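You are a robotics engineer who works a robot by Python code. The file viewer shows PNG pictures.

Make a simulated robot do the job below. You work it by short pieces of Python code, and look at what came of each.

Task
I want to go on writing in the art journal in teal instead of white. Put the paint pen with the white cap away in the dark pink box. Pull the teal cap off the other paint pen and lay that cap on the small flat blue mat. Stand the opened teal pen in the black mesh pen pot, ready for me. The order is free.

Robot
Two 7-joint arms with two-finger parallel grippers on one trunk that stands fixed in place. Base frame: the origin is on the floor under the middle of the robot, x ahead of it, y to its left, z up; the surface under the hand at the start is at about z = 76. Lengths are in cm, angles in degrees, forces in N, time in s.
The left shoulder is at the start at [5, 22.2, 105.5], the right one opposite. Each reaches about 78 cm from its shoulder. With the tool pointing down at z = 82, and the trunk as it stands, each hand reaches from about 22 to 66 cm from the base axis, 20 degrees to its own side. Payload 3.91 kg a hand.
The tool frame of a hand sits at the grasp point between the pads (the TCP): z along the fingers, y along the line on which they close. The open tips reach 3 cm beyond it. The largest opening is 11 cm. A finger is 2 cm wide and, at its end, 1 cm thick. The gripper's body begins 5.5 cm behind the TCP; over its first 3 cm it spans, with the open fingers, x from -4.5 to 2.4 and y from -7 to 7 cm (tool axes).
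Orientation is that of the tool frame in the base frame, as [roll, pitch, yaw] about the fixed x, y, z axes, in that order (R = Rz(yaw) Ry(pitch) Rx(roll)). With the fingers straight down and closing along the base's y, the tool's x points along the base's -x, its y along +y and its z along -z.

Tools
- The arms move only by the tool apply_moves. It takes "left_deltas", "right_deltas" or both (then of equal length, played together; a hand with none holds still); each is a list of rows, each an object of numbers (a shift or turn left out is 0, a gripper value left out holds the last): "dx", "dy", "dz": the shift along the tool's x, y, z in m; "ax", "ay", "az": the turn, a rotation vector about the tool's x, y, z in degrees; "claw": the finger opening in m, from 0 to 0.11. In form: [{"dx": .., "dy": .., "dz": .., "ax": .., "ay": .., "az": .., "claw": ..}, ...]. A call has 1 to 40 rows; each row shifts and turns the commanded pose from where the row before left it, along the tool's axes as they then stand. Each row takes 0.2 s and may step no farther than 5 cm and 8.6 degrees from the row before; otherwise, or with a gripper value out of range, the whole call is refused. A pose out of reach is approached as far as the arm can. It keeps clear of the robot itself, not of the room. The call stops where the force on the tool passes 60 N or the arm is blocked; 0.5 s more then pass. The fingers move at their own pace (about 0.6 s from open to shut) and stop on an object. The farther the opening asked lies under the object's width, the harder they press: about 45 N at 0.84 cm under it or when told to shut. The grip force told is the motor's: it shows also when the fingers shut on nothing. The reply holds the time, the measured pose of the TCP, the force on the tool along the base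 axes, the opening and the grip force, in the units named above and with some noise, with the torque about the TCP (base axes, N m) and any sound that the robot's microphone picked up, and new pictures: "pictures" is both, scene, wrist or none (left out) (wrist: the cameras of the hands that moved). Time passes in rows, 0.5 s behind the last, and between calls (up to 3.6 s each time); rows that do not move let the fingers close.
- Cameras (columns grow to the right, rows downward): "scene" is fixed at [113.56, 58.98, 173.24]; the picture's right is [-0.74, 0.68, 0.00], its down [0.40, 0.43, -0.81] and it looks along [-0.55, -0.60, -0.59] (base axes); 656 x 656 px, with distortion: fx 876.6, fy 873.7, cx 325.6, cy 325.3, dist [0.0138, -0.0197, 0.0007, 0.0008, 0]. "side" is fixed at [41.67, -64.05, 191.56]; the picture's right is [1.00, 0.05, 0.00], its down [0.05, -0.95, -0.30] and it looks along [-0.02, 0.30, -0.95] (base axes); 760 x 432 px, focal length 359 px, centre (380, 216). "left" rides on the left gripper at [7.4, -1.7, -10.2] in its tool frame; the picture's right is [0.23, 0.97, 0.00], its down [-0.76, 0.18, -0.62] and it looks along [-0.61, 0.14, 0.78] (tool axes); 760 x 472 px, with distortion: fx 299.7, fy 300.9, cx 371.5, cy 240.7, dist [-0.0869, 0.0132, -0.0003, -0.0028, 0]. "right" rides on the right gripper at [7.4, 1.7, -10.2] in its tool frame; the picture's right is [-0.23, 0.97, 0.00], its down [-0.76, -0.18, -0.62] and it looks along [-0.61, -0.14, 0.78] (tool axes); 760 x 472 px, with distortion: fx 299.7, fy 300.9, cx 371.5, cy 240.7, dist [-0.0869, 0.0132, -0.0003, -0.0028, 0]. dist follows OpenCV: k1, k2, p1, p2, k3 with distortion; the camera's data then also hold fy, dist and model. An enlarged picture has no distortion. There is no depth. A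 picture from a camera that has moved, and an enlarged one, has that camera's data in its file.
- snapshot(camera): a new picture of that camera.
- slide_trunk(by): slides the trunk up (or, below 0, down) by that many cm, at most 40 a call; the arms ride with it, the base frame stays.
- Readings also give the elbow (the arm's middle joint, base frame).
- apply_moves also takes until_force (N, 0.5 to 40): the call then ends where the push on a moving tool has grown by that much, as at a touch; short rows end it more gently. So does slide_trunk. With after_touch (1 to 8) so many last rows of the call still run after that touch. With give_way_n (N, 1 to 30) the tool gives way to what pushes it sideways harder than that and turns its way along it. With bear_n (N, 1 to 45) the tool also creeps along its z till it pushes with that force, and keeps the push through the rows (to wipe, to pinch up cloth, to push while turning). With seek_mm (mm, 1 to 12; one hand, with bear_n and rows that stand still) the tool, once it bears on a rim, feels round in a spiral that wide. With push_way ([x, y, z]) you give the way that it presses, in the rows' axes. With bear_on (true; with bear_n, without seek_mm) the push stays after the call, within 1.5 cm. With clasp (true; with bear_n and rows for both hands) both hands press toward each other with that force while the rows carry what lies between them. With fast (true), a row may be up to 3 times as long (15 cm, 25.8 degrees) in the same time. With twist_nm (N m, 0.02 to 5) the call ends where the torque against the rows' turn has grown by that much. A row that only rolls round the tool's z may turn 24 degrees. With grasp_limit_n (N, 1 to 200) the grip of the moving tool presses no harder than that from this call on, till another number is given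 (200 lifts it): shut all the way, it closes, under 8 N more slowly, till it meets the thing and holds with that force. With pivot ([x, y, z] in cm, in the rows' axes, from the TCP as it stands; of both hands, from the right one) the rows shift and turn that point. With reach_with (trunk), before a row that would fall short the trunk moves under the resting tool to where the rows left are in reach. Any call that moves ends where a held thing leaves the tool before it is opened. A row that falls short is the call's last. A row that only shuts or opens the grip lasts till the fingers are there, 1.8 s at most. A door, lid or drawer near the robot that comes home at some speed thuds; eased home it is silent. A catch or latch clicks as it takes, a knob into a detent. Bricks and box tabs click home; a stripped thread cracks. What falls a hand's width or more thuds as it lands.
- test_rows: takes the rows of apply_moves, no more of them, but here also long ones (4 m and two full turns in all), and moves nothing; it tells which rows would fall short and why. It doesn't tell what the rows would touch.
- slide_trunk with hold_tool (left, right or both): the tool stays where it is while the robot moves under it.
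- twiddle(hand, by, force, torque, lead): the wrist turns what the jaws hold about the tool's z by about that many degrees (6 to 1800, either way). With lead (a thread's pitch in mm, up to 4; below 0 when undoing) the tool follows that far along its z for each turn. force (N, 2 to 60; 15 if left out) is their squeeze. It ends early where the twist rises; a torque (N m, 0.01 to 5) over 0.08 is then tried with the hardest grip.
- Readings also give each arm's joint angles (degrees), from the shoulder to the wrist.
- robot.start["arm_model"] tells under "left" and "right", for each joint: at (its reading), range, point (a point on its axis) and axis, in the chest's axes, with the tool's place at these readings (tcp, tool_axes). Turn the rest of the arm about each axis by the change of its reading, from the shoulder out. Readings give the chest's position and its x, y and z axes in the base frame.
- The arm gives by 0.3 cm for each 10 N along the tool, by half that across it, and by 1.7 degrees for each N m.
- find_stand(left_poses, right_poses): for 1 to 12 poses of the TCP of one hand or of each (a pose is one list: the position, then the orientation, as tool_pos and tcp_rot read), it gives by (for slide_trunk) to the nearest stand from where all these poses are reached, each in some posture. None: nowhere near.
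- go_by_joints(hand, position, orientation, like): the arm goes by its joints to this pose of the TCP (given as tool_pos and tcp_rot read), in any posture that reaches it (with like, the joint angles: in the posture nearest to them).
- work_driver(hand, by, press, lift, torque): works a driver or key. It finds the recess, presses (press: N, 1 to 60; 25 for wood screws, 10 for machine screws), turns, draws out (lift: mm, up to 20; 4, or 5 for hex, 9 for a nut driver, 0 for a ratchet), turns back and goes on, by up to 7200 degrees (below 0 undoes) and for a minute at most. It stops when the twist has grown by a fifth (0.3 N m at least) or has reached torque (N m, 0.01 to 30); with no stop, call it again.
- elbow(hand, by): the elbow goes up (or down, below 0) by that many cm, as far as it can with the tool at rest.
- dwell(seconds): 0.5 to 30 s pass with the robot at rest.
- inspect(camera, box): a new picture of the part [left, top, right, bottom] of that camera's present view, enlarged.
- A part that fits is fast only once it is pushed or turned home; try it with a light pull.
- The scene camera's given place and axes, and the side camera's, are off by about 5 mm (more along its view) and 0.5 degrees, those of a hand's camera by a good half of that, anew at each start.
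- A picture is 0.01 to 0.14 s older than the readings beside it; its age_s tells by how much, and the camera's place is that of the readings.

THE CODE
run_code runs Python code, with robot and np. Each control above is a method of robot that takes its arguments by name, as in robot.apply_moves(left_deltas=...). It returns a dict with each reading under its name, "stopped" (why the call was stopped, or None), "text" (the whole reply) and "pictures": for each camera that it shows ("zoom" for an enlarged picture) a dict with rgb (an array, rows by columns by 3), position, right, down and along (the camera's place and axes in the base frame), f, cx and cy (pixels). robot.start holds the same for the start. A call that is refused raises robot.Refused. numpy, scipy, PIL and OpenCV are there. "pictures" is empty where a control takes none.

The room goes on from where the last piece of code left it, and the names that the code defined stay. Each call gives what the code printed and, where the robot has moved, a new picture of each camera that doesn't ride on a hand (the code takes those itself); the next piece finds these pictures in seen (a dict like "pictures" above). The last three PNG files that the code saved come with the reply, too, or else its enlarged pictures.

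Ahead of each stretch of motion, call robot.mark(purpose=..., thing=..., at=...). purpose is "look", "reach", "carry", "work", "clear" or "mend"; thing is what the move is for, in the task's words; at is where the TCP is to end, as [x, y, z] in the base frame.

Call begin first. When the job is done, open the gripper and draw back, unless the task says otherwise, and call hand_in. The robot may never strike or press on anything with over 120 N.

Request:
begin()

```text
The code runs in /workdir/runs/start0.
time_s: 0.0
left_tool_pos: [40.18, -4.06, 111.71]
left_tcp_rot: [-180.0, 0.0, -179.9]
left_ft_force: [-0.7, 0.5, -0.3]
left_moment: [0.0, 0.02, -0.01]
left_width: 11.02
left_gripper_force: 0.0
left_joint angles: [113.5, 0.5, -71.0, 68.7, 106.8, -115.2, 76.0]
left_elbow: [32.14, 20.48, 118.01]
right_tool_pos: [29.16, -39.06, 113.99]
right_tcp_rot: [-179.9, 0.0, 179.9]
right_ft_force: [0.1, -0.1, 0.7]
right_moment: [0.07, -0.06, 0.0]
right_width: 10.99
right_gripper_force: 0.0
right_joint angles: [8.3, 118.6, 24.5, 101.4, -52.4, 112.9, -156.5]
right_elbow: [4.42, -47.78, 120.57]
trunk travel left (down, up): [-29.7, 18.6]
chest position: [0.06, 0.0, 105.53]
chest axes: [[1.0, 0.0, 0.0], [0.0, 1.0, 0.0], [0.0, 0.0, 1.0]]
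at 0 s; pictures: scene, side
```

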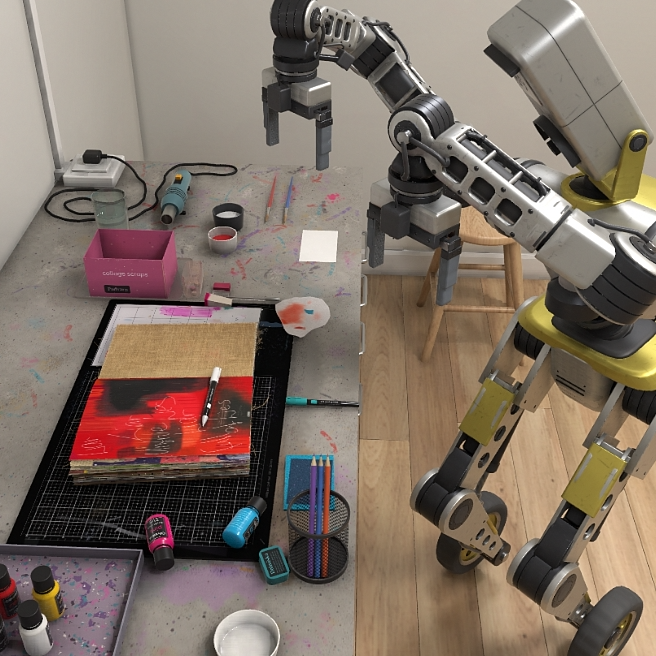

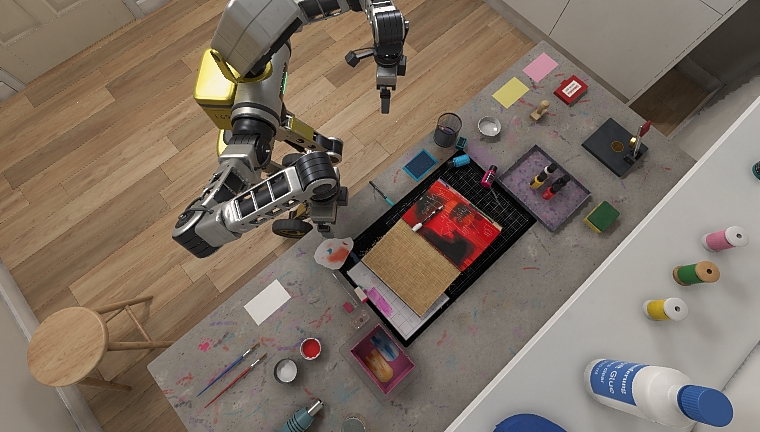

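```python
from PIL import Image
import cv2, json
print(robot.start.keys())
print(robot.start['arm_model'])
print({k:(v.keys()) for k,v in robot.start['pictures'].items()})
def save(p,name):
    Image.fromarray(np.asarray(p['rgb']).astype(np.uint8)).save(name)
z1=robot.inspect(camera='scene',box=[250,360,380,490])['pictures']['zoom']
z2=robot.inspect(camera='scene',box=[150,330,280,460])['pictures']['zoom']
z3=robot.inspect(camera='side',box=[350,100,490,240])['pictures']['zoom']
save(z1,'z1.png');save(z2,'z2.png');save(z3,'z3.png')
for z in (z1,z2,z3): print({k:(v if k!='rgb' else v.shape) for k,v in z.items()})
```

```text
dict_keys(['stopped', 'text', 'time_s', 'left_tool_pos', 'left_tcp_rot', 'left_ft_force', 'left_moment', 'left_width', 'left_gripper_force', 'left_joint angles', 'left_elbow', 'right_tool_pos', 'right_tcp_rot', 'right_ft_force', 'right_moment', 'right_width', 'right_gripper_force', 'right_joint angles', 'right_elbow', 'trunk travel left (down, up)', 'chest position', 'chest axes', 'pictures', 'arm_model'])
{'left': {'at': [113.47, 0.45, -71.03, 68.7, 106.81, -115.17, 76.02], 'range': [[-66.0, 170.0], [-23.0, 147.0], [-147.0, 147.0], [2.0, 144.0], [-164.0, 164.0], [-115.0, 115.0], [-172.0, 172.0]], 'point': [[5.0, 15.78, 0.0], [5.0, 22.22, 0.0], [13.19, 22.29, 3.56], [32.05, 20.57, 12.45], [35.87, 13.18, 16.9], [40.15, -4.02, 25.22], [40.15, -4.02, 19.72]], 'axis': [[0.0, -1.0, 0.0], [-0.3982, 0.0, 0.9173], [-0.9173, -0.0079, -0.3982], [0.379, -0.3251, -0.8664], [-0.2189, 0.8782, -0.4253], [-0.9703, -0.2418, 0.0], [0.0, 0.0, 1.0]], 'slides': [False, False, False, False, False, False, False], 'tcp': [40.15, -4.02, 6.22], 'tool_axes': [[-1.0, -0.0002, 0.0], [-0.0002, 1.0, 0.0], [0.0, 0.0, -1.0]]}, 'right': {'at': [8.34, 118.65, 24.55, 101.36, -52.42, 112.92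, -156.45], 'range': [[-66.0, 170.0], [-23.0, 147.0], [-147.0, 147.0], [2.0, 144.0], [-164.0, 164.0], [-115.0, 115.0], [-172.0, 172.0]], 'point': [[5.0, -15.78, 0.0], [5.0, -22.22, 0.0], [4.38, -30.06, 4.24], [4.62, -47.94, 15.1], [12.6, -46.19, 19.82], [29.13, -38.98, 27.45], [29.14, -38.98, 21.95]], 'axis': [[0.0, -1.0, 0.0], [-0.9894, 0.0, -0.1451], [-0.0696, -0.8776, 0.4744], [-0.5269, 0.4361, 0.7295], [0.8442, 0.3682, 0.3896], [-0.3996, 0.9167, -0.0005], [0.0004, -0.0004, -1.0]], 'slides': [False, False, False, False, False, False, False], 'tcp': [29.14, -38.99, 8.45], 'tool_axes': [[-1.0, -0.0001, -0.0004], [-0.0001, 1.0, -0.0004], [0.0004, -0.0004, -1.0]]}}
{'scene': dict_keys(['position', 'right', 'down', 'along', 'f', 'cx', 'cy', 'fy', 'dist', 'model', 'age_s', 'rgb']), 'right': dict_keys(['position', 'right', 'down', 'along', 'f', 'cx', 'cy', 'fy', 'dist', 'model', 'age_s', 'rgb']), 'left': dict_keys(['position', 'right', 'down', 'along', 'f', 'cx', 'cy', 'fy', 'dist', 'model', 'age_s', 'rgb']), 'side': dict_keys(['position', 'right', 'down', 'along', 'f', 'cx', 'cy', 'age_s', 'rgb'])}
{'position': array([113.56,  58.98, 173.24]), 'right': array([-0.7375,  0.6754,  0.    ]), 'down': array([ 0.3983,  0.4349, -0.8076]), 'along': array([-0.5455, -0.5956, -0.5897]), 'f': 4413.7, 'cx': 381.4, 'cy': -175.4, 'age_s': 0.064, 'rgb': (656, 656, 3)}
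{'position': array([113.56,  58.98, 173.24]), 'right': array([-0.7375,  0.6754,  0.    ]), 'down': array([ 0.3983,  0.4349, -0.8076]), 'along': array([-0.5455, -0.5956, -0.5897]), 'f': 4411.0, 'cx': 884.5, 'cy': -23.8, 'age_s': 0.064, 'rgb': (656, 656, 3)}
{'position': array([ 41.67, -64.05, 191.56]), 'right': array([0.9986, 0.0535, 0.    ]), 'down': array([ 0.051 , -0.9531, -0.2983]), 'along': array([-0.0159,  0.2978, -0.9545]), 'f': 1109.1, 'cx': 256.6, 'cy': 357.9, 'age_s': 0.112, 'rgb': (432, 760, 3)}
at 0 s; pictures: z1.png, z2.png, z3.png
```

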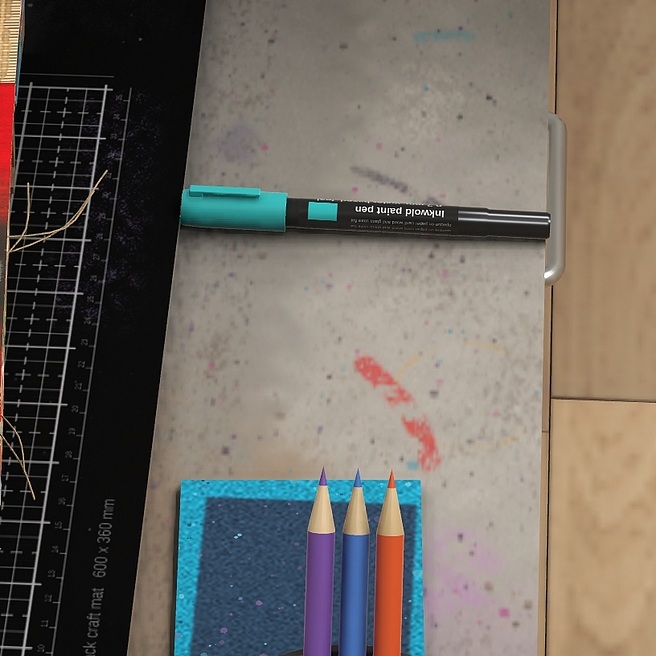

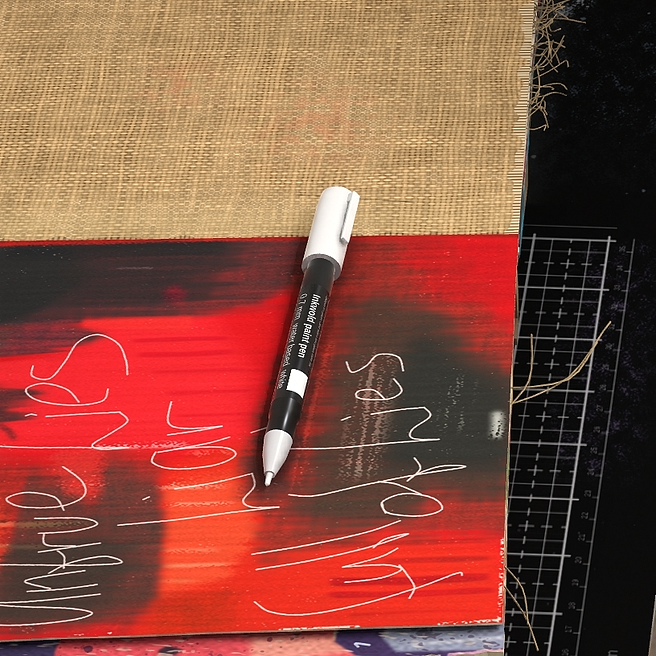

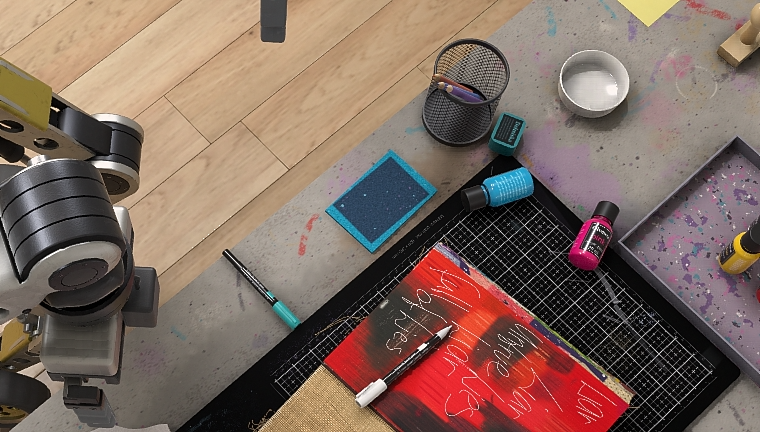

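```python
L0=robot.snapshot(camera='left')['pictures']['left']; R0=robot.snapshot(camera='right')['pictures']['right']
save(L0,'l.png');save(R0,'r.png')
z4=robot.inspect(camera='scene',box=[250,445,390,595])['pictures']['zoom'];save(z4,'z4.png')
for z in (L0,R0,z4): print({k:(v if k!='rgb' else v.shape) for k,v in z.items()})
```

```text
{'position': array([ 32.74,  -5.91, 121.87]), 'right': array([-2.286e-01,  9.735e-01,  9.000e-04]), 'down': array([0.7611, 0.1782, 0.6237]), 'along': array([ 0.6069,  0.1433, -0.7817]), 'f': 299.7, 'cx': 371.5, 'cy': 240.7, 'fy': 300.9, 'dist': array([-0.0869,  0.0132, -0.0003, -0.0028,  0.    ]), 'model': 'radial', 'age_s': 0.054, 'rgb': (472, 760, 3)}
{'position': array([ 21.74, -37.28, 124.2 ]), 'right': array([ 2.260e-01,  9.742e-01, -7.000e-04]), 'down': array([ 0.762 , -0.1763,  0.6231]), 'along': array([ 0.6068, -0.1414, -0.7821]), 'f': 299.7, 'cx': 371.5, 'cy': 240.7, 'fy': 300.9, 'dist': array([-0.0869,  0.0132, -0.0003, -0.0028,  0.    ]), 'model': 'radial', 'age_s': 0.029, 'rgb': (472, 760, 3)}
{'position': array([113.56,  58.98, 173.24]), 'right': array([-0.7375,  0.6754,  0.    ]), 'down': array([ 0.3983,  0.4349, -0.8076]), 'along': array([-0.5455, -0.5956, -0.5897]), 'f': 3830.3, 'cx': 352.4, 'cy': -524.6, 'age_s': 0.064, 'rgb': (656, 656, 3)}
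at 0 s; pictures: l.png, r.png, z4.png
```

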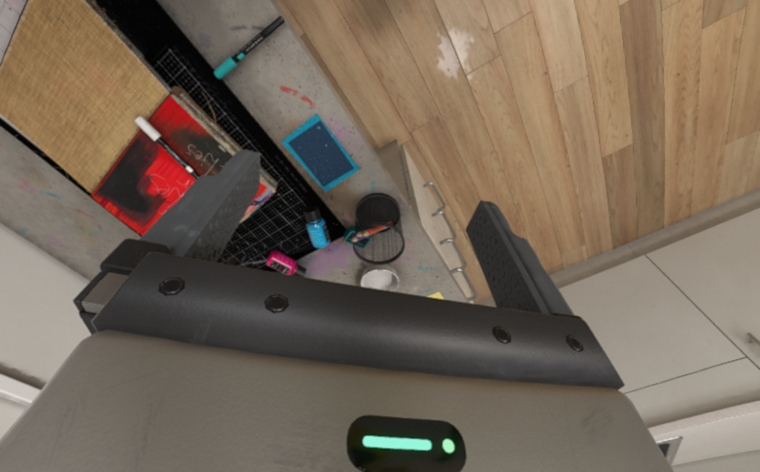

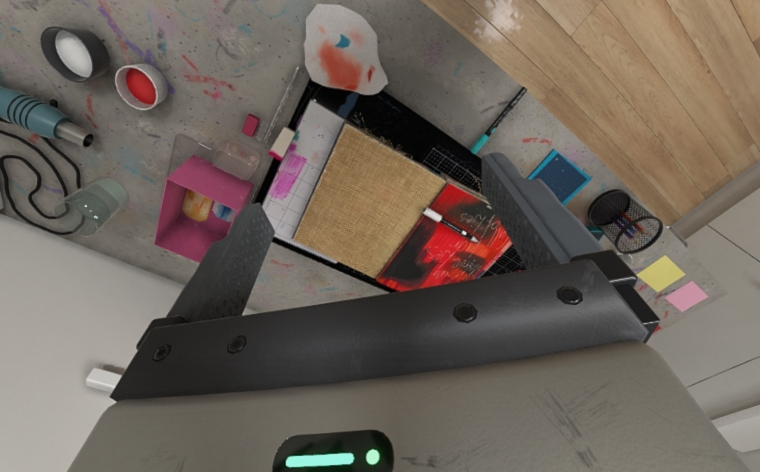

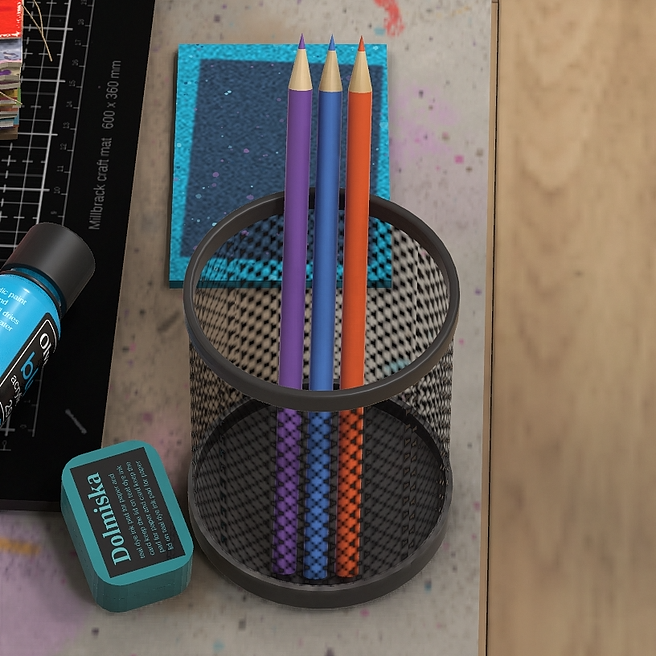

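```python
from scipy.spatial.transform import Rotation as Rot
np.set_printoptions(precision=2,suppress=True)
def ray(p,u,v):
    fx=p['f'];fy=p.get('fy',fx)
    if 'dist' in p and p['dist'] is not None:
        K=np.array([[fx,0,p['cx']],[0,fy,p['cy']],[0,0,1.]])
        x,y=cv2.undistortPoints(np.array([[[u,v]]],float),K,np.array(p['dist'],float))[0,0]
    else: x=(u-p['cx'])/fx;y=(v-p['cy'])/fy
    d=np.array(p['right'])*x+np.array(p['down'])*y+np.array(p['along'])
    return np.array(p['position'],float),d/np.linalg.norm(d)
def onz(p,u,v,z):
    o,d=ray(p,u,v);return o+d*(z-o[2])/d[2]
def tri(*obs):
    A=np.zeros((3,3));b=np.zeros(3);rs=[ray(*o) for o in obs]
    for o,d in rs:
        M=np.eye(3)-np.outer(d,d);A+=M;b+=M@o
    x=np.linalg.solve(A,b)
    return x,np.array([np.linalg.norm(np.cross(x-o,d)) for o,d in rs])
def proj(p,X):
    d=np.array(X,float)-np.array(p['position'])
    c=np.array([d@p['right'],d@p['down'],d@p['along']])
    fx=p['f'];fy=p.get('fy',fx)
    K=np.array([[fx,0,p['cx']],[0,fy,p['cy']],[0,0,1.]])
    return cv2.projectPoints(c[None],np.zeros(3),np.zeros(3),K,np.array(p.get('dist',np.zeros(5)),float))[0][0,0]
def zoom(cam,box,name):
    z=robot.inspect(camera=cam,box=box)['pictures']['zoom'];save(z,name);return z
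print('teal cap end',tri((z1,182,206),(z3,296,325)))
print('teal cap rim',tri((z1,287,211),(z3,277,304)))
print('teal rear',tri((z1,550,225),(z3,225,251)))
print('white cap end',tri((z2,339,192),(z3,358,403)))
print('white tip',tri((z2,267,484),(z3,455,324)))
print('white cap rim',tri((z2,321,264),(z3,384,384)))
print('mat c1',tri((z1,181,480),(z3,373,253)))
print('mat c2',tri((z1,421,480),(z3,326,210)))
print('mat c3',tri((z4,168,283),(z3,437,190)))
print('mat c4',tri((z4,392,284),(z3,391,149)))
z5=zoom('scene',[65,200,215,320],'z5.png')
z6=zoom('side',[320,300,440,410],'z6.png')
z7=zoom('right',[130,120,310,280],'z7.png')
```

```text
teal cap end (array([ 44.37, -25.24,  78.6 ]), array([0.65, 0.65]))
teal cap rim (array([ 42.1 , -22.86,  78.55]), array([0.51, 0.51]))
teal rear (array([ 36.05, -16.85,  78.26]), array([0.49, 0.49]))
white cap end (array([ 50.86, -34.8 ,  83.29]), array([0.6, 0.6]))
white tip (array([ 60.62, -25.59,  82.81]), array([0.48, 0.48]))
white cap rim (array([ 53.39, -32.54,  83.05]), array([0.51, 0.51]))
mat c1 (array([ 52.38, -16.13,  78.1 ]), array([0.49, 0.49]))
mat c2 (array([ 47.  , -11.22,  78.11]), array([0.48, 0.48]))
mat c3 (array([59.54, -8.06, 77.89]), array([0.62, 0.62]))
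mat c4 (array([54.2 , -3.14, 77.86]), array([0.54, 0.54]))
at 0 s; pictures: z5.png, z6.png, z7.png
```

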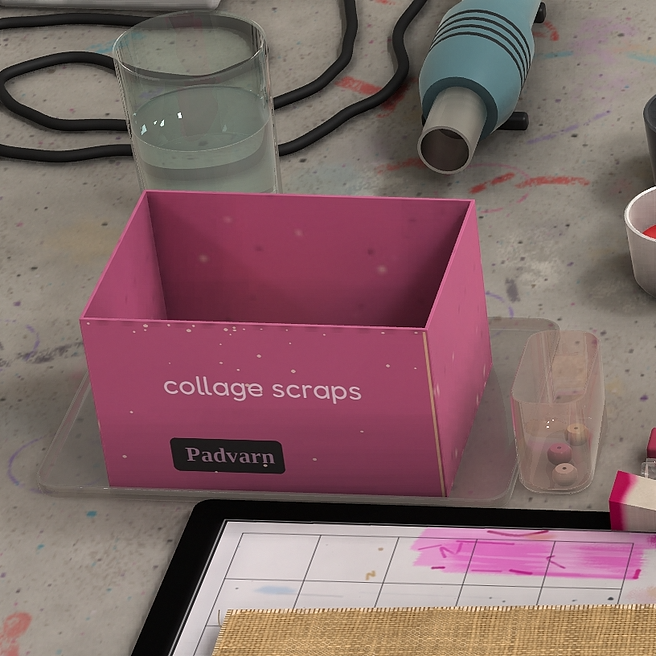

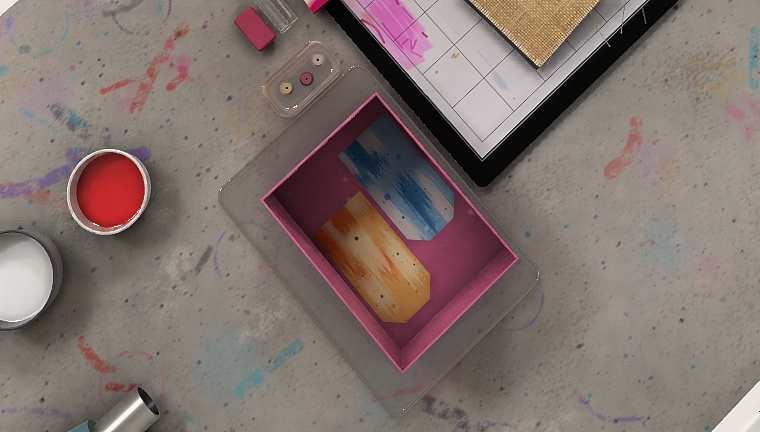

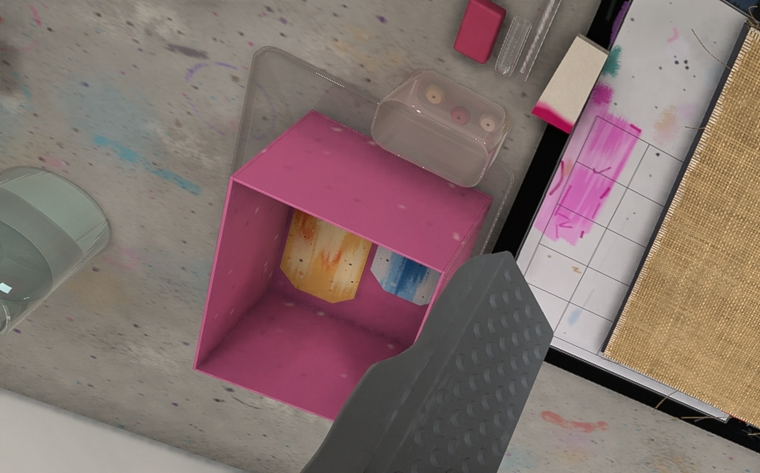

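```python
z8=zoom('left',[190,0,400,200],'z8.png')
z9=zoom('right',[410,70,610,260],'z9.png')
z10=zoom('left',[290,165,430,285],'z10.png')
```

```text
at 0 s; pictures: z8.png, z9.png, z10.png
```

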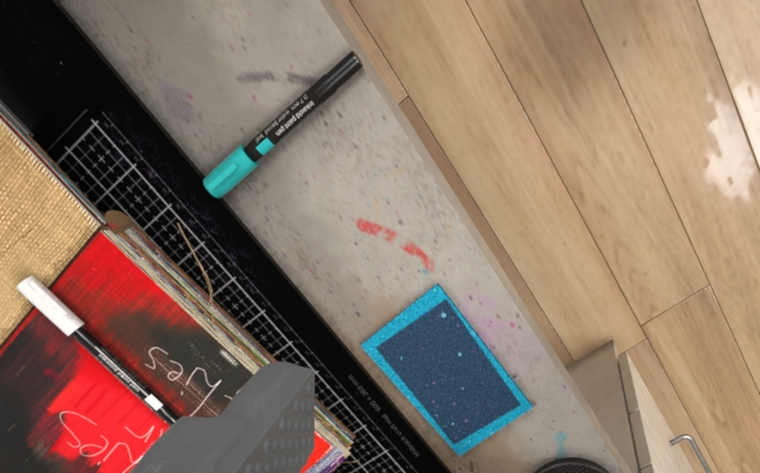

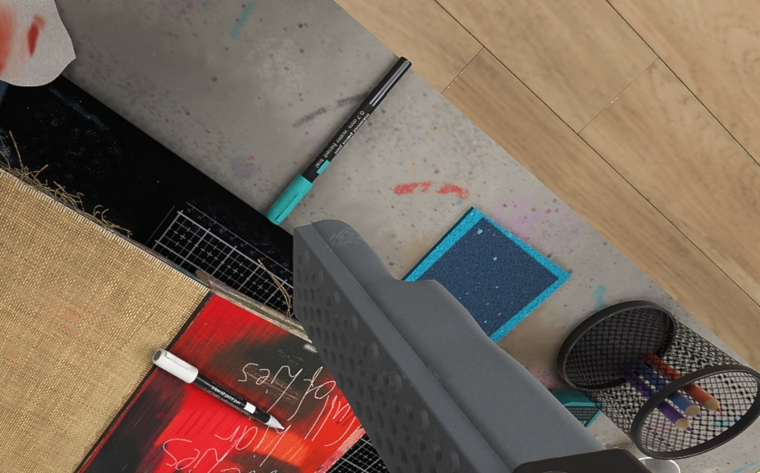

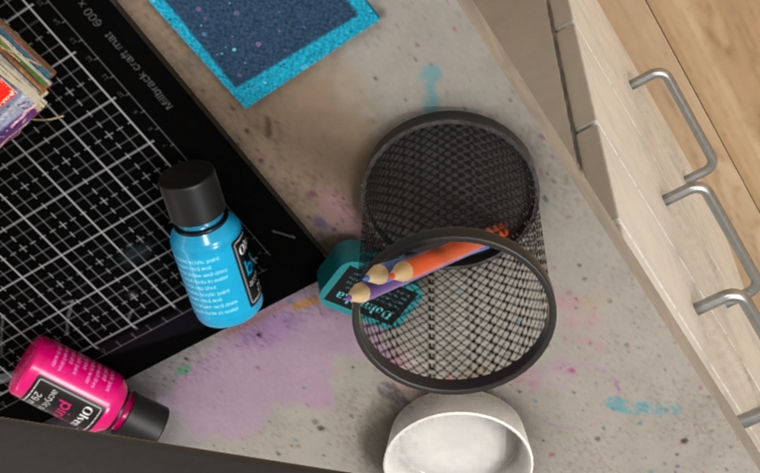

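```python
from scipy.optimize import least_squares
camof={id(z1):'scene',id(z2):'scene',id(z4):'scene',id(z5):'scene',id(z3):'side',id(z6):'side',id(z7):'right',id(z9):'right',id(z8):'left',id(z10):'left'}
obs={
'tcapend':[(z1,182,206),(z3,296,325),(z8,210,190),(z9,272,220)],
'tcaprim':[(z1,287,211),(z3,277,304),(z8,249,156),(z9,306,180)],
'trear':[(z1,550,225),(z3,225,251),(z8,357,60),(z9,406,61)],
'wcapend':[(z2,339,192),(z3,358,403),(z8,25,284),(z9,157,356)],
'wtip':[(z2,267,484),(z3,455,324),(z9,288,430)],
'wcaprim':[(z2,321,264),(z3,384,384),(z8,75,328),(z9,194,376)],
'm1':[(z1,181,480),(z3,373,253),(z8,361,345),(z4,178,44)],
'm2':[(z1,421,480),(z3,326,210),(z8,438,284),(z9,473,207),(z4,388,44)],
'm3':[(z4,168,281),(z3,437,190),(z8,459,456),(z10,246,107)],
'm4':[(z4,392,282),(z3,391,149),(z8,532,406),(z9,571,274),(z10,379,17)],
'b1':[(z5,81,320),(z6,518,258)],
'b2':[(z5,428,329),(z6,377,93),(z7,444,273)],
'b3':[(z5,474,200),(z6,262,200),(z7,231,179)],
'b4':[(z5,146,191),(z6,403,373),(z7,194,368)],
'jr':[(z2,518,235),(z3,322,362),(z8,102,230),(z9,212,292)],
'pen_or':[(z4,361,35),(z10,400,272),(z9,719,411),(z3,434,75)],
'pen_pu':[(z4,303,33),(z10,349,299),(z9,686,428)],
}
cams=['scene','side','left','right']
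def corr(p,c):
    q=dict(p);R=Rot.from_rotvec(np.radians(c[3:6])).as_matrix()
    q['position']=np.array(p['position'])+c[:3]
    for k in('right','down','along'):q[k]=R@np.array(p[k])
    return q
names=list(obs)
X0=np.array([tri(*obs[n])[0] for n in names])
def res(v):
    C=v[:24].reshape(4,6);X=v[24:].reshape(-1,3);r=[]
    for n,x in zip(names,X):
        for p,u,w in obs[n]:
            q=corr(p,C[cams.index(camof[id(p)])]);r+=list((proj(q,x)-[u,w])/1.5)
    s=np.array([[.5]*3+[.4]*3]*2+[[.25]*3+[.25]*3]*2)
    return np.r_[r,(C/s).ravel()]
s=least_squares(res,np.r_[np.zeros(24),X0.ravel()],loss='soft_l1')
C=s.x[:24].reshape(4,6);P=dict(zip(names,s.x[24:].reshape(-1,3)))
print(C,np.abs(s.fun).max(),s.fun.std())
for n,x0 in zip(names,X0):print(n,P[n],x0)
def cc(p):return corr(p,C[cams.index(camof[id(p)])])
```

```text
[[-0.04  0.51 -1.36  0.23  0.18  0.06]
 [-0.03 -0.09  0.01 -0.35 -0.2   0.11]
 [ 0.02 -0.08  0.22  0.15  0.03 -0.21]
 [ 0.    0.01 -0.05  0.06 -0.2  -0.03]] 4.915281949387956 0.6960346339614077
tcapend [ 44.35 -25.14  76.57] [ 44.06 -25.17  77.84]
tcaprim [ 41.95 -22.72  76.52] [ 41.75 -22.81  77.77]
trear [ 35.85 -16.64  76.27] [ 35.73 -16.82  77.59]
wcapend [ 50.88 -34.7   81.27] [ 50.59 -34.67  82.25]
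wtip [ 60.65 -25.28  80.95] [ 60.28 -25.62  82.09]
wcaprim [ 53.33 -32.42  81.05] [ 53.04 -32.37  82.05]
m1 [ 52.32 -15.85  76.17] [ 52.27 -16.08  77.72]
m2 [ 46.86 -10.93  76.17] [ 46.67 -11.33  77.41]
m3 [59.64 -7.74 76.15] [59.21 -7.86 77.38]
m4 [54.17 -2.83 76.07] [53.76 -3.11 77.09]
b1 [ 52.25 -74.08  84.92] [ 52.27 -73.49  87.22]
b2 [ 41.69 -63.53  84.96] [ 41.51 -63.18  86.48]
b3 [ 34.   -71.26  85.  ] [ 33.96 -70.7   86.62]
b4 [ 44.51 -81.81  84.96] [ 44.33 -81.24  86.39]
jr [ 47.09 -30.21  80.13] [ 46.81 -30.2   81.21]
pen_or [56.85 -1.46 90.08] [56.46 -1.77 90.89]
pen_pu [58.15 -2.74 90.1 ] [57.64 -3.36 90.67]
at 0 s; pictures: none, as the robot has not moved
```

```python
def fitcirc(sets,x0):
    def r(v):
        o=[]
        for p,pts in sets:
            for u,w in pts:
                X=onz(p,u,w,v[2]);o.append(np.hypot(*(X[:2]-v[:2]))-v[3])
        return o
    s=least_squares(r,x0);return s.x,np.round(s.fun,2)
print(fitcirc([(cc(z4),[(189,295),(455,292),(320,400),(270,200),(375,202),(230,373),(415,372)]),(cc(z10),[(357,312),(552,305),(455,234),(452,386)]),(cc(z3),[(435,72),(508,72),(471,40),(471,105)])],[62,2,85,4]))
print(fitcirc([(cc(z4),[(188,505),(453,500),(320,608)]),(cc(z10),[(361,190),(539,185),(450,110)]),(cc(z3),[(422,114),(456,147),(490,116)])],[62,2,76,4]))
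print('pencil bottoms',onz(cc(z4),285,570,76.6),onz(cc(z4),316,574,76.6),onz(cc(z4),349,571,76.6),onz(cc(z10),498,230,76.6))
g1=zoom('scene',[345,170,485,310],'g1.png')
g2=zoom('scene',[235,45,365,175],'g2.png')
g3=zoom('side',[325,20,445,120],'g3.png')
```

```text
(array([61.76,  2.1 , 85.32,  3.99]), array([-0.09,  0.  ,  0.03,  0.05,  0.01,  0.01,  0.07, -0.01, -0.08,
       -0.08,  0.04,  0.03, -0.05,  0.  ,  0.07]))
(array([61.74,  2.07, 75.93,  4.08]), array([ 0.03,  0.05,  0.04,  0.1 ,  0.07, -0.1 , -0.04,  0.03, -0.17]))
pencil bottoms [64.7   3.75 76.6 ] [64.1   4.49 76.6 ] [63.29  5.08 76.6 ] [63.27  4.76 76.6 ]
at 0 s; pictures: g1.png, g2.png, g3.png
```

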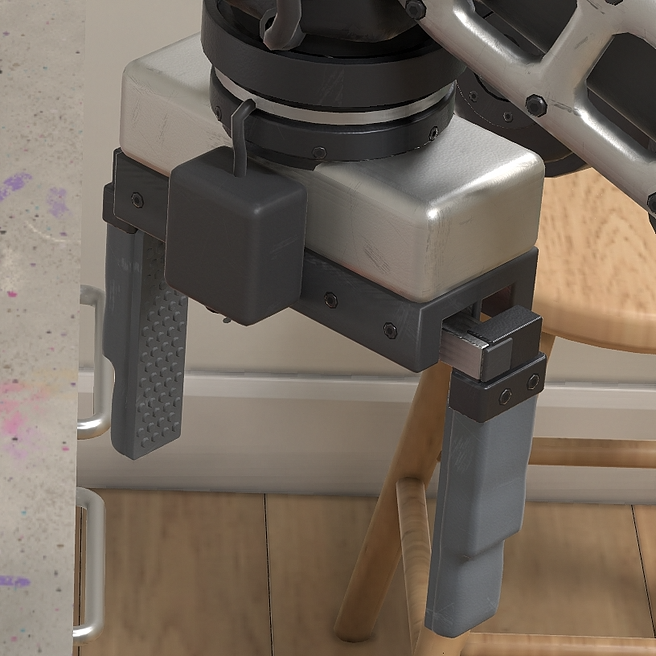

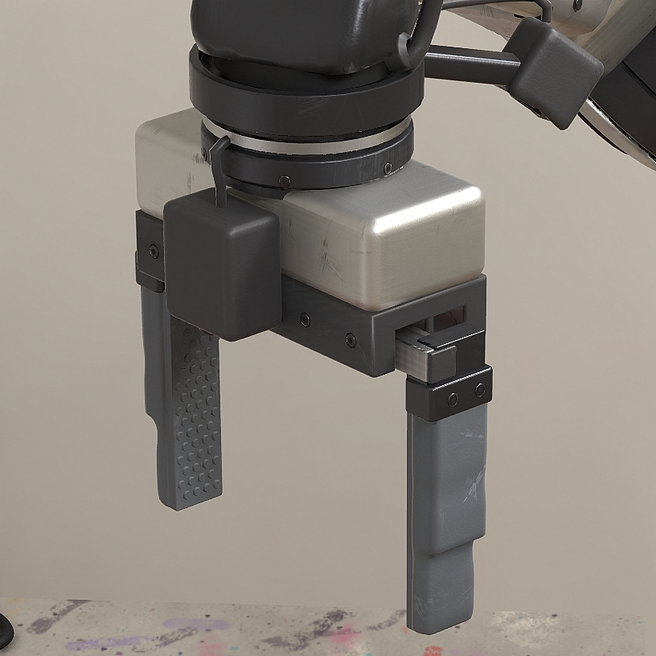

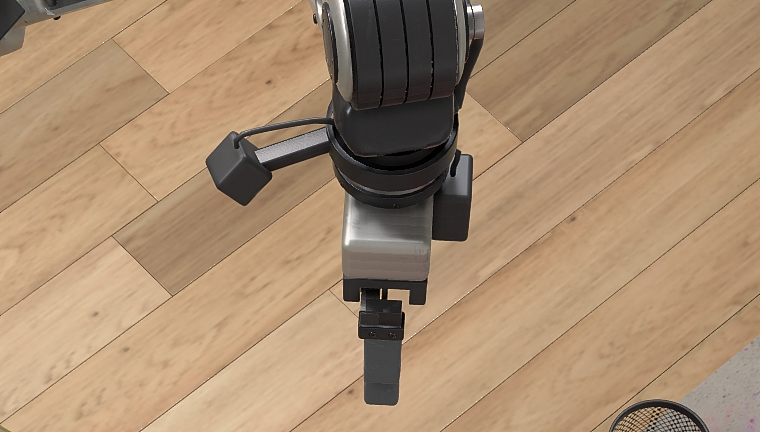

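```python
from scipy.optimize import minimize, differential_evolution
AM=robot.start['arm_model']
def unit(v):v=np.array(v,float);return v/np.linalg.norm(v)
def fk(h,q,cz=105.53,full=False):
    m=AM[h];R=np.eye(3);t=np.zeros(3);pts=[]
    for i in range(7):
        p=np.array(m['point'][i]);pts.append(R@p+t+[0.06,0,cz])
        Ri=Rot.from_rotvec(unit(m['axis'][i])*np.radians(q[i]-m['at'][i])).as_matrix()
        t=t+R@(p-Ri@p);R=R@Ri
    P_=R@np.array(m['tcp'])+t+[0.06,0,cz];RR=R@np.array(m['tool_axes']).T
    return (P_,RR,np.array(pts)) if full else (P_,RR)
def ik(h,p,R,q0,cz=105.53):
    rg=np.array(AM[h]['range']);q0=np.clip(q0,rg[:,0]+1,rg[:,1]-1)
    def r(q):
        a,b=fk(h,q,cz);return np.r_[a-p,np.degrees(Rot.from_matrix(b@R.T).as_rotvec())*.5,(q-q0)*0.003]
    s=least_squares(r,q0,bounds=(rg[:,0],rg[:,1]));return s.x,np.linalg.norm(s.fun[:6])
POT=np.array([61.75,2.1,0]);U=unit([1,1,0]);W=unit([-1,1,0]);Z=np.array([0,0,1.])
pencils=[(POT+3.3*U+w*W+76.6*Z,POT-5.97*U+w*W+90.1*Z) for w in(-.9,.03,.95)]
def boxpts(x,y,z,n=(3,2,6)):
    return np.array(np.meshgrid(np.linspace(*x,n[0]),np.linspace(*y,n[1]),np.linspace(*z,n[2]))).reshape(3,-1).T
def fingers(op):
    o=[]
    for s in(1,-1):
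        o+=[boxpts((-1,1),(s*op/2,s*(op/2+1)),(.5,3)),boxpts((-1,1),(s*op/2,s*(op/2+1.5)),(-5.5,.5),(3,2,13))]
    return np.vstack(o)
def segd(X,a,b):
    t=np.clip((X-a)@(b-a)/((b-a)@(b-a)),0,1);return np.linalg.norm(X-a-t[:,None]*(b-a),axis=1)
def potd(X):
    r=np.hypot(*(X[:,:2]-POT[:2]).T);dz=X[:,2]-85.3
    return np.where(dz<0,4.0-r,np.hypot(4-r,dz))-0.25
def pend(X):return np.min([segd(X,a,b) for a,b in pencils],axis=0)-.38
FP=fingers(1.8)
def lpose(B,a,az,phi,d=0.7):
    h=np.array([np.cos(np.radians(az)),np.sin(np.radians(az)),0]);h=unit(h-a*(h@a));ph=np.radians(phi)
    z=-a*np.cos(ph)+h*np.sin(ph);x=-a*np.sin(ph)-h*np.cos(ph);R=np.c_[x,np.cross(z,x),z]
    s=8.6-.45-.4/np.tan(ph)-1/np.sin(ph)
    return B+a*s-z*(3-d),R
def clr(v,drop,phi,det=False):
    bu,bw,lu,lw,az=v
    a=unit(Z+lu*U+lw*W);B=POT+bu*U+bw*W+(76.35+drop)*Z
    p,R=lpose(B,a,az,phi);X=FP@R.T+p
    Pn=np.vstack([B+np.linspace(0,11.8,25)[:,None]*a,B-np.linspace(0,drop,4)[:,None]*Z])
    c=[potd(X).min(),pend(X).min(),potd(Pn).min()-.5,pend(Pn).min()-.52]
    return (np.round(c,2),p) if det else -min(c)
for phi in(45,55):
  for drop in(.3,1.2,2,3):
    s=differential_evolution(clr,[(-3,3),(-3,3),(-.45,.45),(-.45,.45),(-85,-20)],args=(drop,phi),seed=1,maxiter=80,popsize=18,polish=False)
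    print(phi,drop,s.x,clr(s.x,drop,phi,True))
```

```text
45 0.3 [ -1.73   0.75   0.14  -0.44 -64.89] (array([-0.08, -0.08,  0.1 , -0.07]), array([62.45,  1.35, 84.4 ]))
45 1.2 [ -1.37  -2.13   0.36   0.06 -20.35] (array([0.12, 0.12, 0.72, 0.12]), array([62.38,  2.45, 85.17]))
45 2 [  1.47   2.63  -0.04  -0.35 -24.18] (array([0.24, 0.24, 0.24, 0.24]), array([61.12,  3.53, 86.34]))
45 3 [  0.98   2.57  -0.08  -0.19 -60.78] (array([0.5 , 0.55, 0.5 , 0.5 ]), array([60.4 ,  4.52, 87.47]))
55 0.3 [ -1.25  -1.81   0.1   -0.04 -59.26] (array([-0.08, -0.11,  1.05,  0.24]), array([61.95,  1.89, 84.6 ]))
55 1.2 [  1.94   2.59  -0.06  -0.44 -23.9 ] (array([-0.03, -0.03,  0.02, -0.03]), array([61.56,  3.31, 85.49]))
55 2 [ -1.64  -2.44   0.36   0.11 -20.22] (array([0.26, 0.26, 0.31, 0.26]), array([61.91,  2.36, 85.9 ]))
55 3 [  0.04  -2.64   0.12   0.12 -20.28] (array([0.61, 0.61, 0.61, 0.61]), array([61.83,  2.23, 87.09]))
at 0 s; pictures: none, as the robot has not moved
```

```python
def clr(v,drop,phi,ov,det=False):
    bu,bw,lu,lw,az=v;ph=np.radians(phi)
    a=unit(Z+lu*U+lw*W);B=POT+bu*U+bw*W+(76.35+drop)*Z
    p,R=lpose(B,a,az,phi,(ov-np.cos(ph))/np.sin(ph));X=FP@R.T+p
    Pn=np.vstack([B+np.linspace(0,11.8,25)[:,None]*a,B-np.linspace(0,drop,4)[:,None]*Z])
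    c=[potd(X).min(),pend(X).min(),potd(Pn).min()-.5,pend(Pn).min()-.52]
    return (np.round(c,2),p) if det else -min(c)
for phi in(25,35,45):
  for drop in(.5,1.5,2.5):
   for b in([(-3,3),(0,3)],[(-3,3),(-3,0)]):
    s=differential_evolution(clr,b+[(-.45,.45),(-.45,.45),(-90,-10)],args=(drop,phi,1.0),seed=1,maxiter=60,popsize=15,polish=False)
    print(phi,drop,s.x,clr(s.x,drop,phi,1.0,True))
```

```text
25 0.5 [ -2.35   0.06   0.35  -0.37 -42.09] (array([0.02, 0.02, 0.02, 0.02]), array([62.72,  1.22, 83.86]))
25 0.5 [  0.08  -1.25  -0.12  -0.17 -56.48] (array([0.05, 0.04, 0.41, 0.28]), array([62.29,  0.75, 84.36]))
25 1.5 [  2.44   2.09  -0.28  -0.22 -79.6 ] (array([0.04, 0.04, 0.04, 0.05]), array([61.47,  3.88, 85.23]))
25 1.5 [ -0.1   -2.72   0.24   0.22 -10.05] (array([0.26, 0.25, 0.53, 0.27]), array([62.53,  2.58, 84.89]))
25 2.5 [  1.65   2.49  -0.08  -0.43 -44.07] (array([0.21, 0.21, 0.27, 0.21]), array([62.03,  3.27, 86.13]))
25 2.5 [  0.25  -2.81   0.15   0.27 -10.05] (array([0.43, 0.43, 0.43, 0.43]), array([62.16,  2.57, 85.81]))
35 0.5 [ -2.12   0.02   0.23  -0.32 -68.11] (array([ 0.17, -0.06,  0.52, -0.05]), array([62.64,  1.56, 84.61]))
35 0.5 [ -0.56  -2.3    0.3    0.1  -11.26] (array([0.14, 0.15, 0.75, 0.14]), array([62.6 ,  2.58, 84.63]))
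35 1.5 [  1.8    2.59  -0.2   -0.3  -86.97] (array([0.1 , 0.12, 0.1 , 0.1 ]), array([61.65,  3.99, 85.93]))
35 1.5 [  2.54  -1.86  -0.22   0.13 -47.08] (array([0.03, 0.03, 0.1 , 0.03]), array([61.94,  3.26, 85.46]))
35 2.5 [  1.18   2.61  -0.09  -0.25 -79.25] (array([0.38, 0.39, 0.38, 0.38]), array([61.35,  4.39, 87.  ]))
35 2.5 [  0.21  -2.77   0.12   0.22 -10.99] (array([0.47, 0.47, 0.47, 0.47]), array([61.78,  2.44, 86.46]))
45 0.5 [ -2.47   0.01   0.22  -0.32 -74.95] (array([ 0.01, -0.04,  0.44,  0.09]), array([62.54,  1.59, 84.72]))
45 0.5 [ -0.32  -1.61   0.13  -0.04 -47.57] (array([-0.02, -0.06,  1.18, -0.02]), array([62.37,  2.59, 85.  ]))
45 1.5 [  2.23   2.23  -0.13  -0.29 -28.43] (array([0.08, 0.14, 0.09, 0.1 ]), array([60.99,  3.73, 86.04]))
45 1.5 [ -0.63  -2.64   0.27   0.16 -10.5 ] (array([0.3 , 0.3 , 0.54, 0.3 ]), array([61.96,  2.51, 85.67]))
45 2.5 [  1.14   2.61  -0.09  -0.23 -70.61] (array([0.4 , 0.46, 0.4 , 0.4 ]), array([60.88,  4.65, 87.21]))
45 2.5 [  0.86  -2.68  -0.06   0.23 -88.82] (array([0.44, 0.45, 0.44, 0.43]), array([62.63,  3.54, 86.59]))
at 0 s; pictures: none, as the robot has not moved
```

```python
from scipy.spatial.transform import Slerp
from scipy.ndimage import gaussian_filter1d
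last=dict(robot.start)
def pose(h,r=None):
    r=r or last;return np.array(r[h+'_tool_pos'],float),Rot.from_euler('xyz',r[h+'_tcp_rot'],degrees=True).as_matrix()
def dense(wps,vl=4.0,va=8.0,blend=0.8):
    # polyline of poses, corners rounded; parameter = rows at full pace
    t=[0]
    for (p,R),(p2,R2) in zip(wps,wps[1:]):
        t.append(t[-1]+max(np.linalg.norm(p2-p)/vl,np.degrees(Rot.from_matrix(R.T@R2).magnitude())/va,1e-3))
    ts=np.linspace(0,t[-1],600);ts[-1]=t[-1]
    Pp=np.array([np.interp(ts,t,[w[0][i] for w in wps]) for i in range(3)]).T
    Q=Slerp(t,Rot.from_matrix([w[1] for w in wps]))(ts).as_quat()
    for i in range(1,len(Q)):
        if Q[i]@Q[i-1]<0:Q[i]*=-1
    A=np.c_[Pp,Q]
    if len(wps)>2 and blend>0:
        sg=min(blend/t[-1]*600,100);A=gaussian_filter1d(np.vstack([2*A[0]-A[:0:-1],A,2*A[-1]-A[-2::-1]]),sg,axis=0)[599:1199]
    return A,t[-1]
def sample(wps,n=None,**k):
    A,T=dense(wps,**k)
    if n is None:n=int(np.ceil(T+1.6))
    w=np.minimum(1,np.minimum(np.arange(n)+.8,np.arange(n)[::-1]+.8)/2.1);s=np.cumsum(w)/w.sum()
    B=np.array([np.interp(s*599,np.arange(600),A[:,i]) for i in range(7)]).T
    return [wps[0]]+[(b[:3],Rot.from_quat(b[3:]).as_matrix()) for b in B]
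def torows(ps,claw=None):
    rows=[]
    for (p,R),(p2,R2) in zip(ps,ps[1:]):
        d=R.T@(p2-p)/100;a=np.degrees(Rot.from_matrix(R.T@R2).as_rotvec())
        rows.append(dict(zip(('dx','dy','dz','ax','ay','az'),map(float,np.r_[d,a]))))
    for i,c in (claw or {}).items():rows[i]['claw']=c/100
    return rows
def show(r,hs=('left','right')):
    print('t',r['time_s'],'stopped',r['stopped'],'chest',r['chest position'])
    for h in hs:print(h,*[f"{k}={r[h+'_'+k]}" for k in('tool_pos','tcp_rot','ft_force','width','gripper_force','joint angles','elbow')])
    for l in r['text'].split('\n'):
        if not l.startswith(('left_','right_','time_s','trunk','chest')):print('>',l)
def go(**k):
    global last
    r=robot.apply_moves(**k);last=r;show(r,[h for h in('left','right') if h+'_deltas' in k]);return r
def azv(a):return np.array([np.cos(np.radians(a)),np.sin(np.radians(a)),0])
def down(azx,lean=0):
    l=np.radians(lean);z=-Z*np.cos(l)+azv(azx)*np.sin(l);x=azv(azx)*np.cos(l)+Z*np.sin(l);return np.c_[x,np.cross(z,x),z]
def at(pt,R,off=2.6):return np.array(pt,float)-R[:,2]*off,R
def up(w,h):return w[0]+Z*h,w[1]
def track(h,ps,q):
    worst=0
    for p,R in ps:q,e=ik(h,p,R,q);worst=max(worst,e)
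    return q,worst
def plist(w):return [float(v) for v in np.r_[w[0],Rot.from_matrix(w[1]).as_euler('xyz',degrees=True)]]
aw=unit(P['wtip']-P['wcapend']);azw=np.degrees(np.arctan2(aw[1],aw[0]))
Gw=at(P['wcapend']+aw*4.9,down(azw,11))
BOX=np.mean([P[k] for k in('b1','b2','b3','b4')],axis=0)
Bx=at(np.r_[BOX[:2],78.4]-azv(-68)*1.8,down(-68,11))
Gt=at([43.35,-24.15,76.6],down(-45))
a=unit([0,0.3,1]);rim=np.array([44,-4,99.])
zr=unit(azv(65)-a*(azv(65)@a));RH=at(rim+a*2.0,np.c_[a,np.cross(zr,a),zr])
Mt=at([52.2,-10.4,76.9],down(-10))
q=np.array(last['right_joint angles']);cur=pose('right')
for nm,w in [('white',[up(Gw,6),Gw]),('box',[up(Gw,9),up(Bx,11),Bx]),('teal',[up(Bx,11),up(Gt,10),Gt]),('hand',[up(Gt,10),RH]),('mat',[up(Mt,12),Mt])]:
    ps=sample([cur]+w);q,e=track('right',ps,q);cur=w[-1];print(nm,len(ps),q,round(e,2))
LH=lpose(rim-a*8.6,a,-90,45)
ap=unit(Z+.22*U+.14*W);LP=lpose(POT-.5*U-2.6*W+78.4*Z,ap,-20,45)
q=np.array(last['left_joint angles']);cur=pose('left')
for nm,w in [('hand',[LH]),('pot',[up(LP,14),LP])]:
    ps=sample([cur]+w);q,e=track('left',ps,q);cur=w[-1];print(nm,len(ps),q,round(e,2))
print(robot.find_stand(right_poses=[plist(w) for w in(Gw,Bx,up(Bx,11),Gt,RH,Mt)],left_poses=[plist(LH),plist(LP)])['text'])
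print(robot.test_rows(right_deltas=torows([pose('right'),up(Gw,6),Gw,up(Gw,9),up(Bx,11),Bx]))['text'])
```

```text
white 22 [-56.92 147.    20.03  78.13 -35.75  45.71 -37.25] 0.0
box 22 [-66.   123.89   0.    40.7  -27.39  53.71  26.76] 1.3
teal 20 [-56.65 147.    26.58 104.5  -65.47  44.85  90.12] 1.3
hand 22 [ -59.41  122.71   57.04  127.47 -158.39    1.26   70.27] 0.0
mat 19 [-66.   147.    49.3   98.36 -72.56  53.52  63.9 ] 8.7
hand 16 [ 64.72  30.94 -54.14 102.42 101.74 -60.34 -30.84] 0.0
pot 15 [ 66.87  22.21 -67.74  80.64  48.56 -53.04  43.6 ] 0.0
by: None
right hand would fall short: row 5 (row 5: joint 1 at its end (1 is at the shoulder); short by 3.9 cm and 0.0 degrees; another posture of the arm reaches the last pose; with reach_with the robot looks for a place from which the rows are in reach)
at 0 s; pictures: scene, side
```

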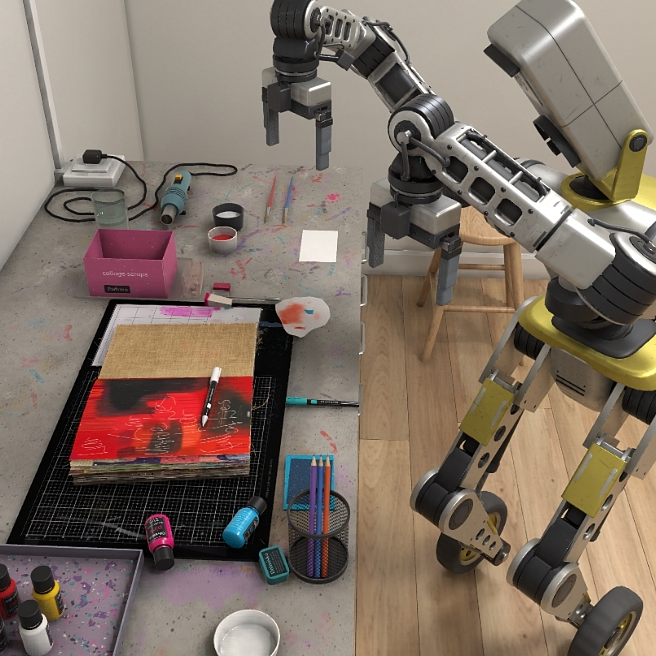

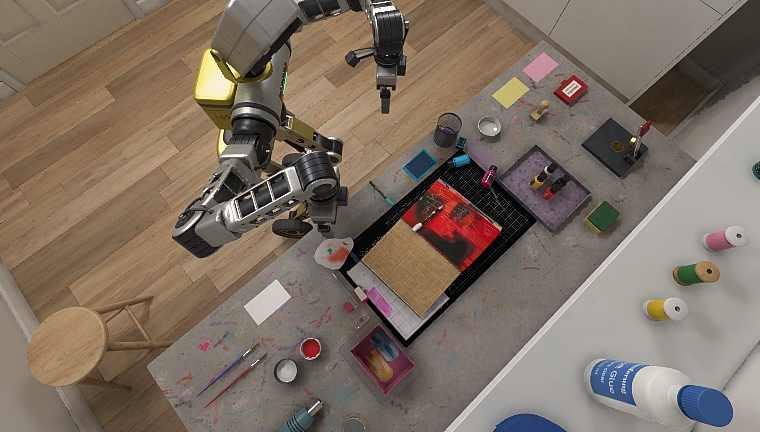

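```python
for nm,w in zip('Gw Bx Bxup Gt RH Mt'.split(),(Gw,Bx,up(Bx,11),Gt,RH,Mt)):print(nm,robot.find_stand(right_poses=[plist(w)])['text'])
for nm,w in zip('LH LP'.split(),(LH,LP)):print(nm,robot.find_stand(left_poses=[plist(w)])['text'])
rng=np.random.default_rng(0);rg=np.array(AM['right']['range'])
sols=[]
for i in range(40):
    q,e=ik('right',*up(Gw,6),rng.uniform(rg[:,0],rg[:,1]))
    if e<.05:sols.append(q)
for q in sorted(sols,key=lambda q:q[0]):print(np.round(q),fk('right',q,full=True)[2][3])
```

```text
Gw by: 0.0
Bx by: None
Bxup by: None
Gt by: 0.0
RH by: 0.0
Mt by: 0.0
LH by: 0.0
LP by: 0.0
[-66. 131.  57.  78. 113. -69. 158.] [ 24.53 -43.54 113.  ]
[-66. 131.  57.  78. -67.  69. -22.] [ 24.52 -43.56 113.  ]
[-66. 131.  56.  78. -67.  69. -22.] [ 24.52 -43.49 113.17]
[-65. 131.  56.  78. 113. -69. 158.] [ 24.54 -43.47 113.2 ]
[-65. 132.  55.  78. -66.  68. -22.] [ 24.54 -43.41 113.36]
[-64. 132.  53.  78. -65.  67. -23.] [ 24.56 -43.22 113.8 ]
[-49. 147.  20.  78. 145. -53. 143.] [ 25.53 -37.86 120.56]
[  57.   33.  -21.   78. -129.  115.  -29.] [ 27.16 -38.02  93.21]
[  57.   33.  -21.   78.   51. -115.  151.] [ 27.17 -38.    93.21]
[ 71. -17.  53.  78. 129. 115. -88.] [ 32.79 -15.22  97.08]
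[ 71. -17.  53.  78. 129. 115. -88.] [ 32.8  -15.22  97.08]
[ 71.  48. -54.  78.  76. -98. 160.] [ 25.41 -43.27  99.84]
[ 85.  52. -76.  78.  88. -88. 161.] [ 24.82 -44.52 104.17]
[ 87.  52. -80.  78. -90.  87. -18.] [ 24.74 -44.62 104.87]
[ 93.  53. -90.  78. -85.  83. -19.] [ 24.6  -44.72 106.67]
[ 100.   52. -100.   78.  -80.   79.  -19.] [ 24.51 -44.62 108.63]
[102. -23. 103.  78.  88.  85. -98.] [ 32.69 -12.38 110.97]
[105. -22. 109.  78. -96. -82.  82.] [ 32.51 -12.76 112.36]
[ 108.   51. -113.   78.  -73.   74.  -20.] [ 24.48 -44.2  110.97]
[ 121.  -13.  136.   78. -119.  -65.   88.] [ 30.97 -17.06 119.37]
[125.  -8. 145.  78.  51.  59. -88.] [ 30.27 -19.3  121.2 ]
[126.  -6. 147.  78.  48.  58. -87.] [ 30.07 -20.   121.63]
[126.  -6. 147.  78.  48.  58. -87.] [ 30.07 -20.   121.63]
[ 126.   40. -147.   78.  -49.   59.  -29.] [ 24.97 -40.64 117.93]
at 0 s; pictures: scene, side
```

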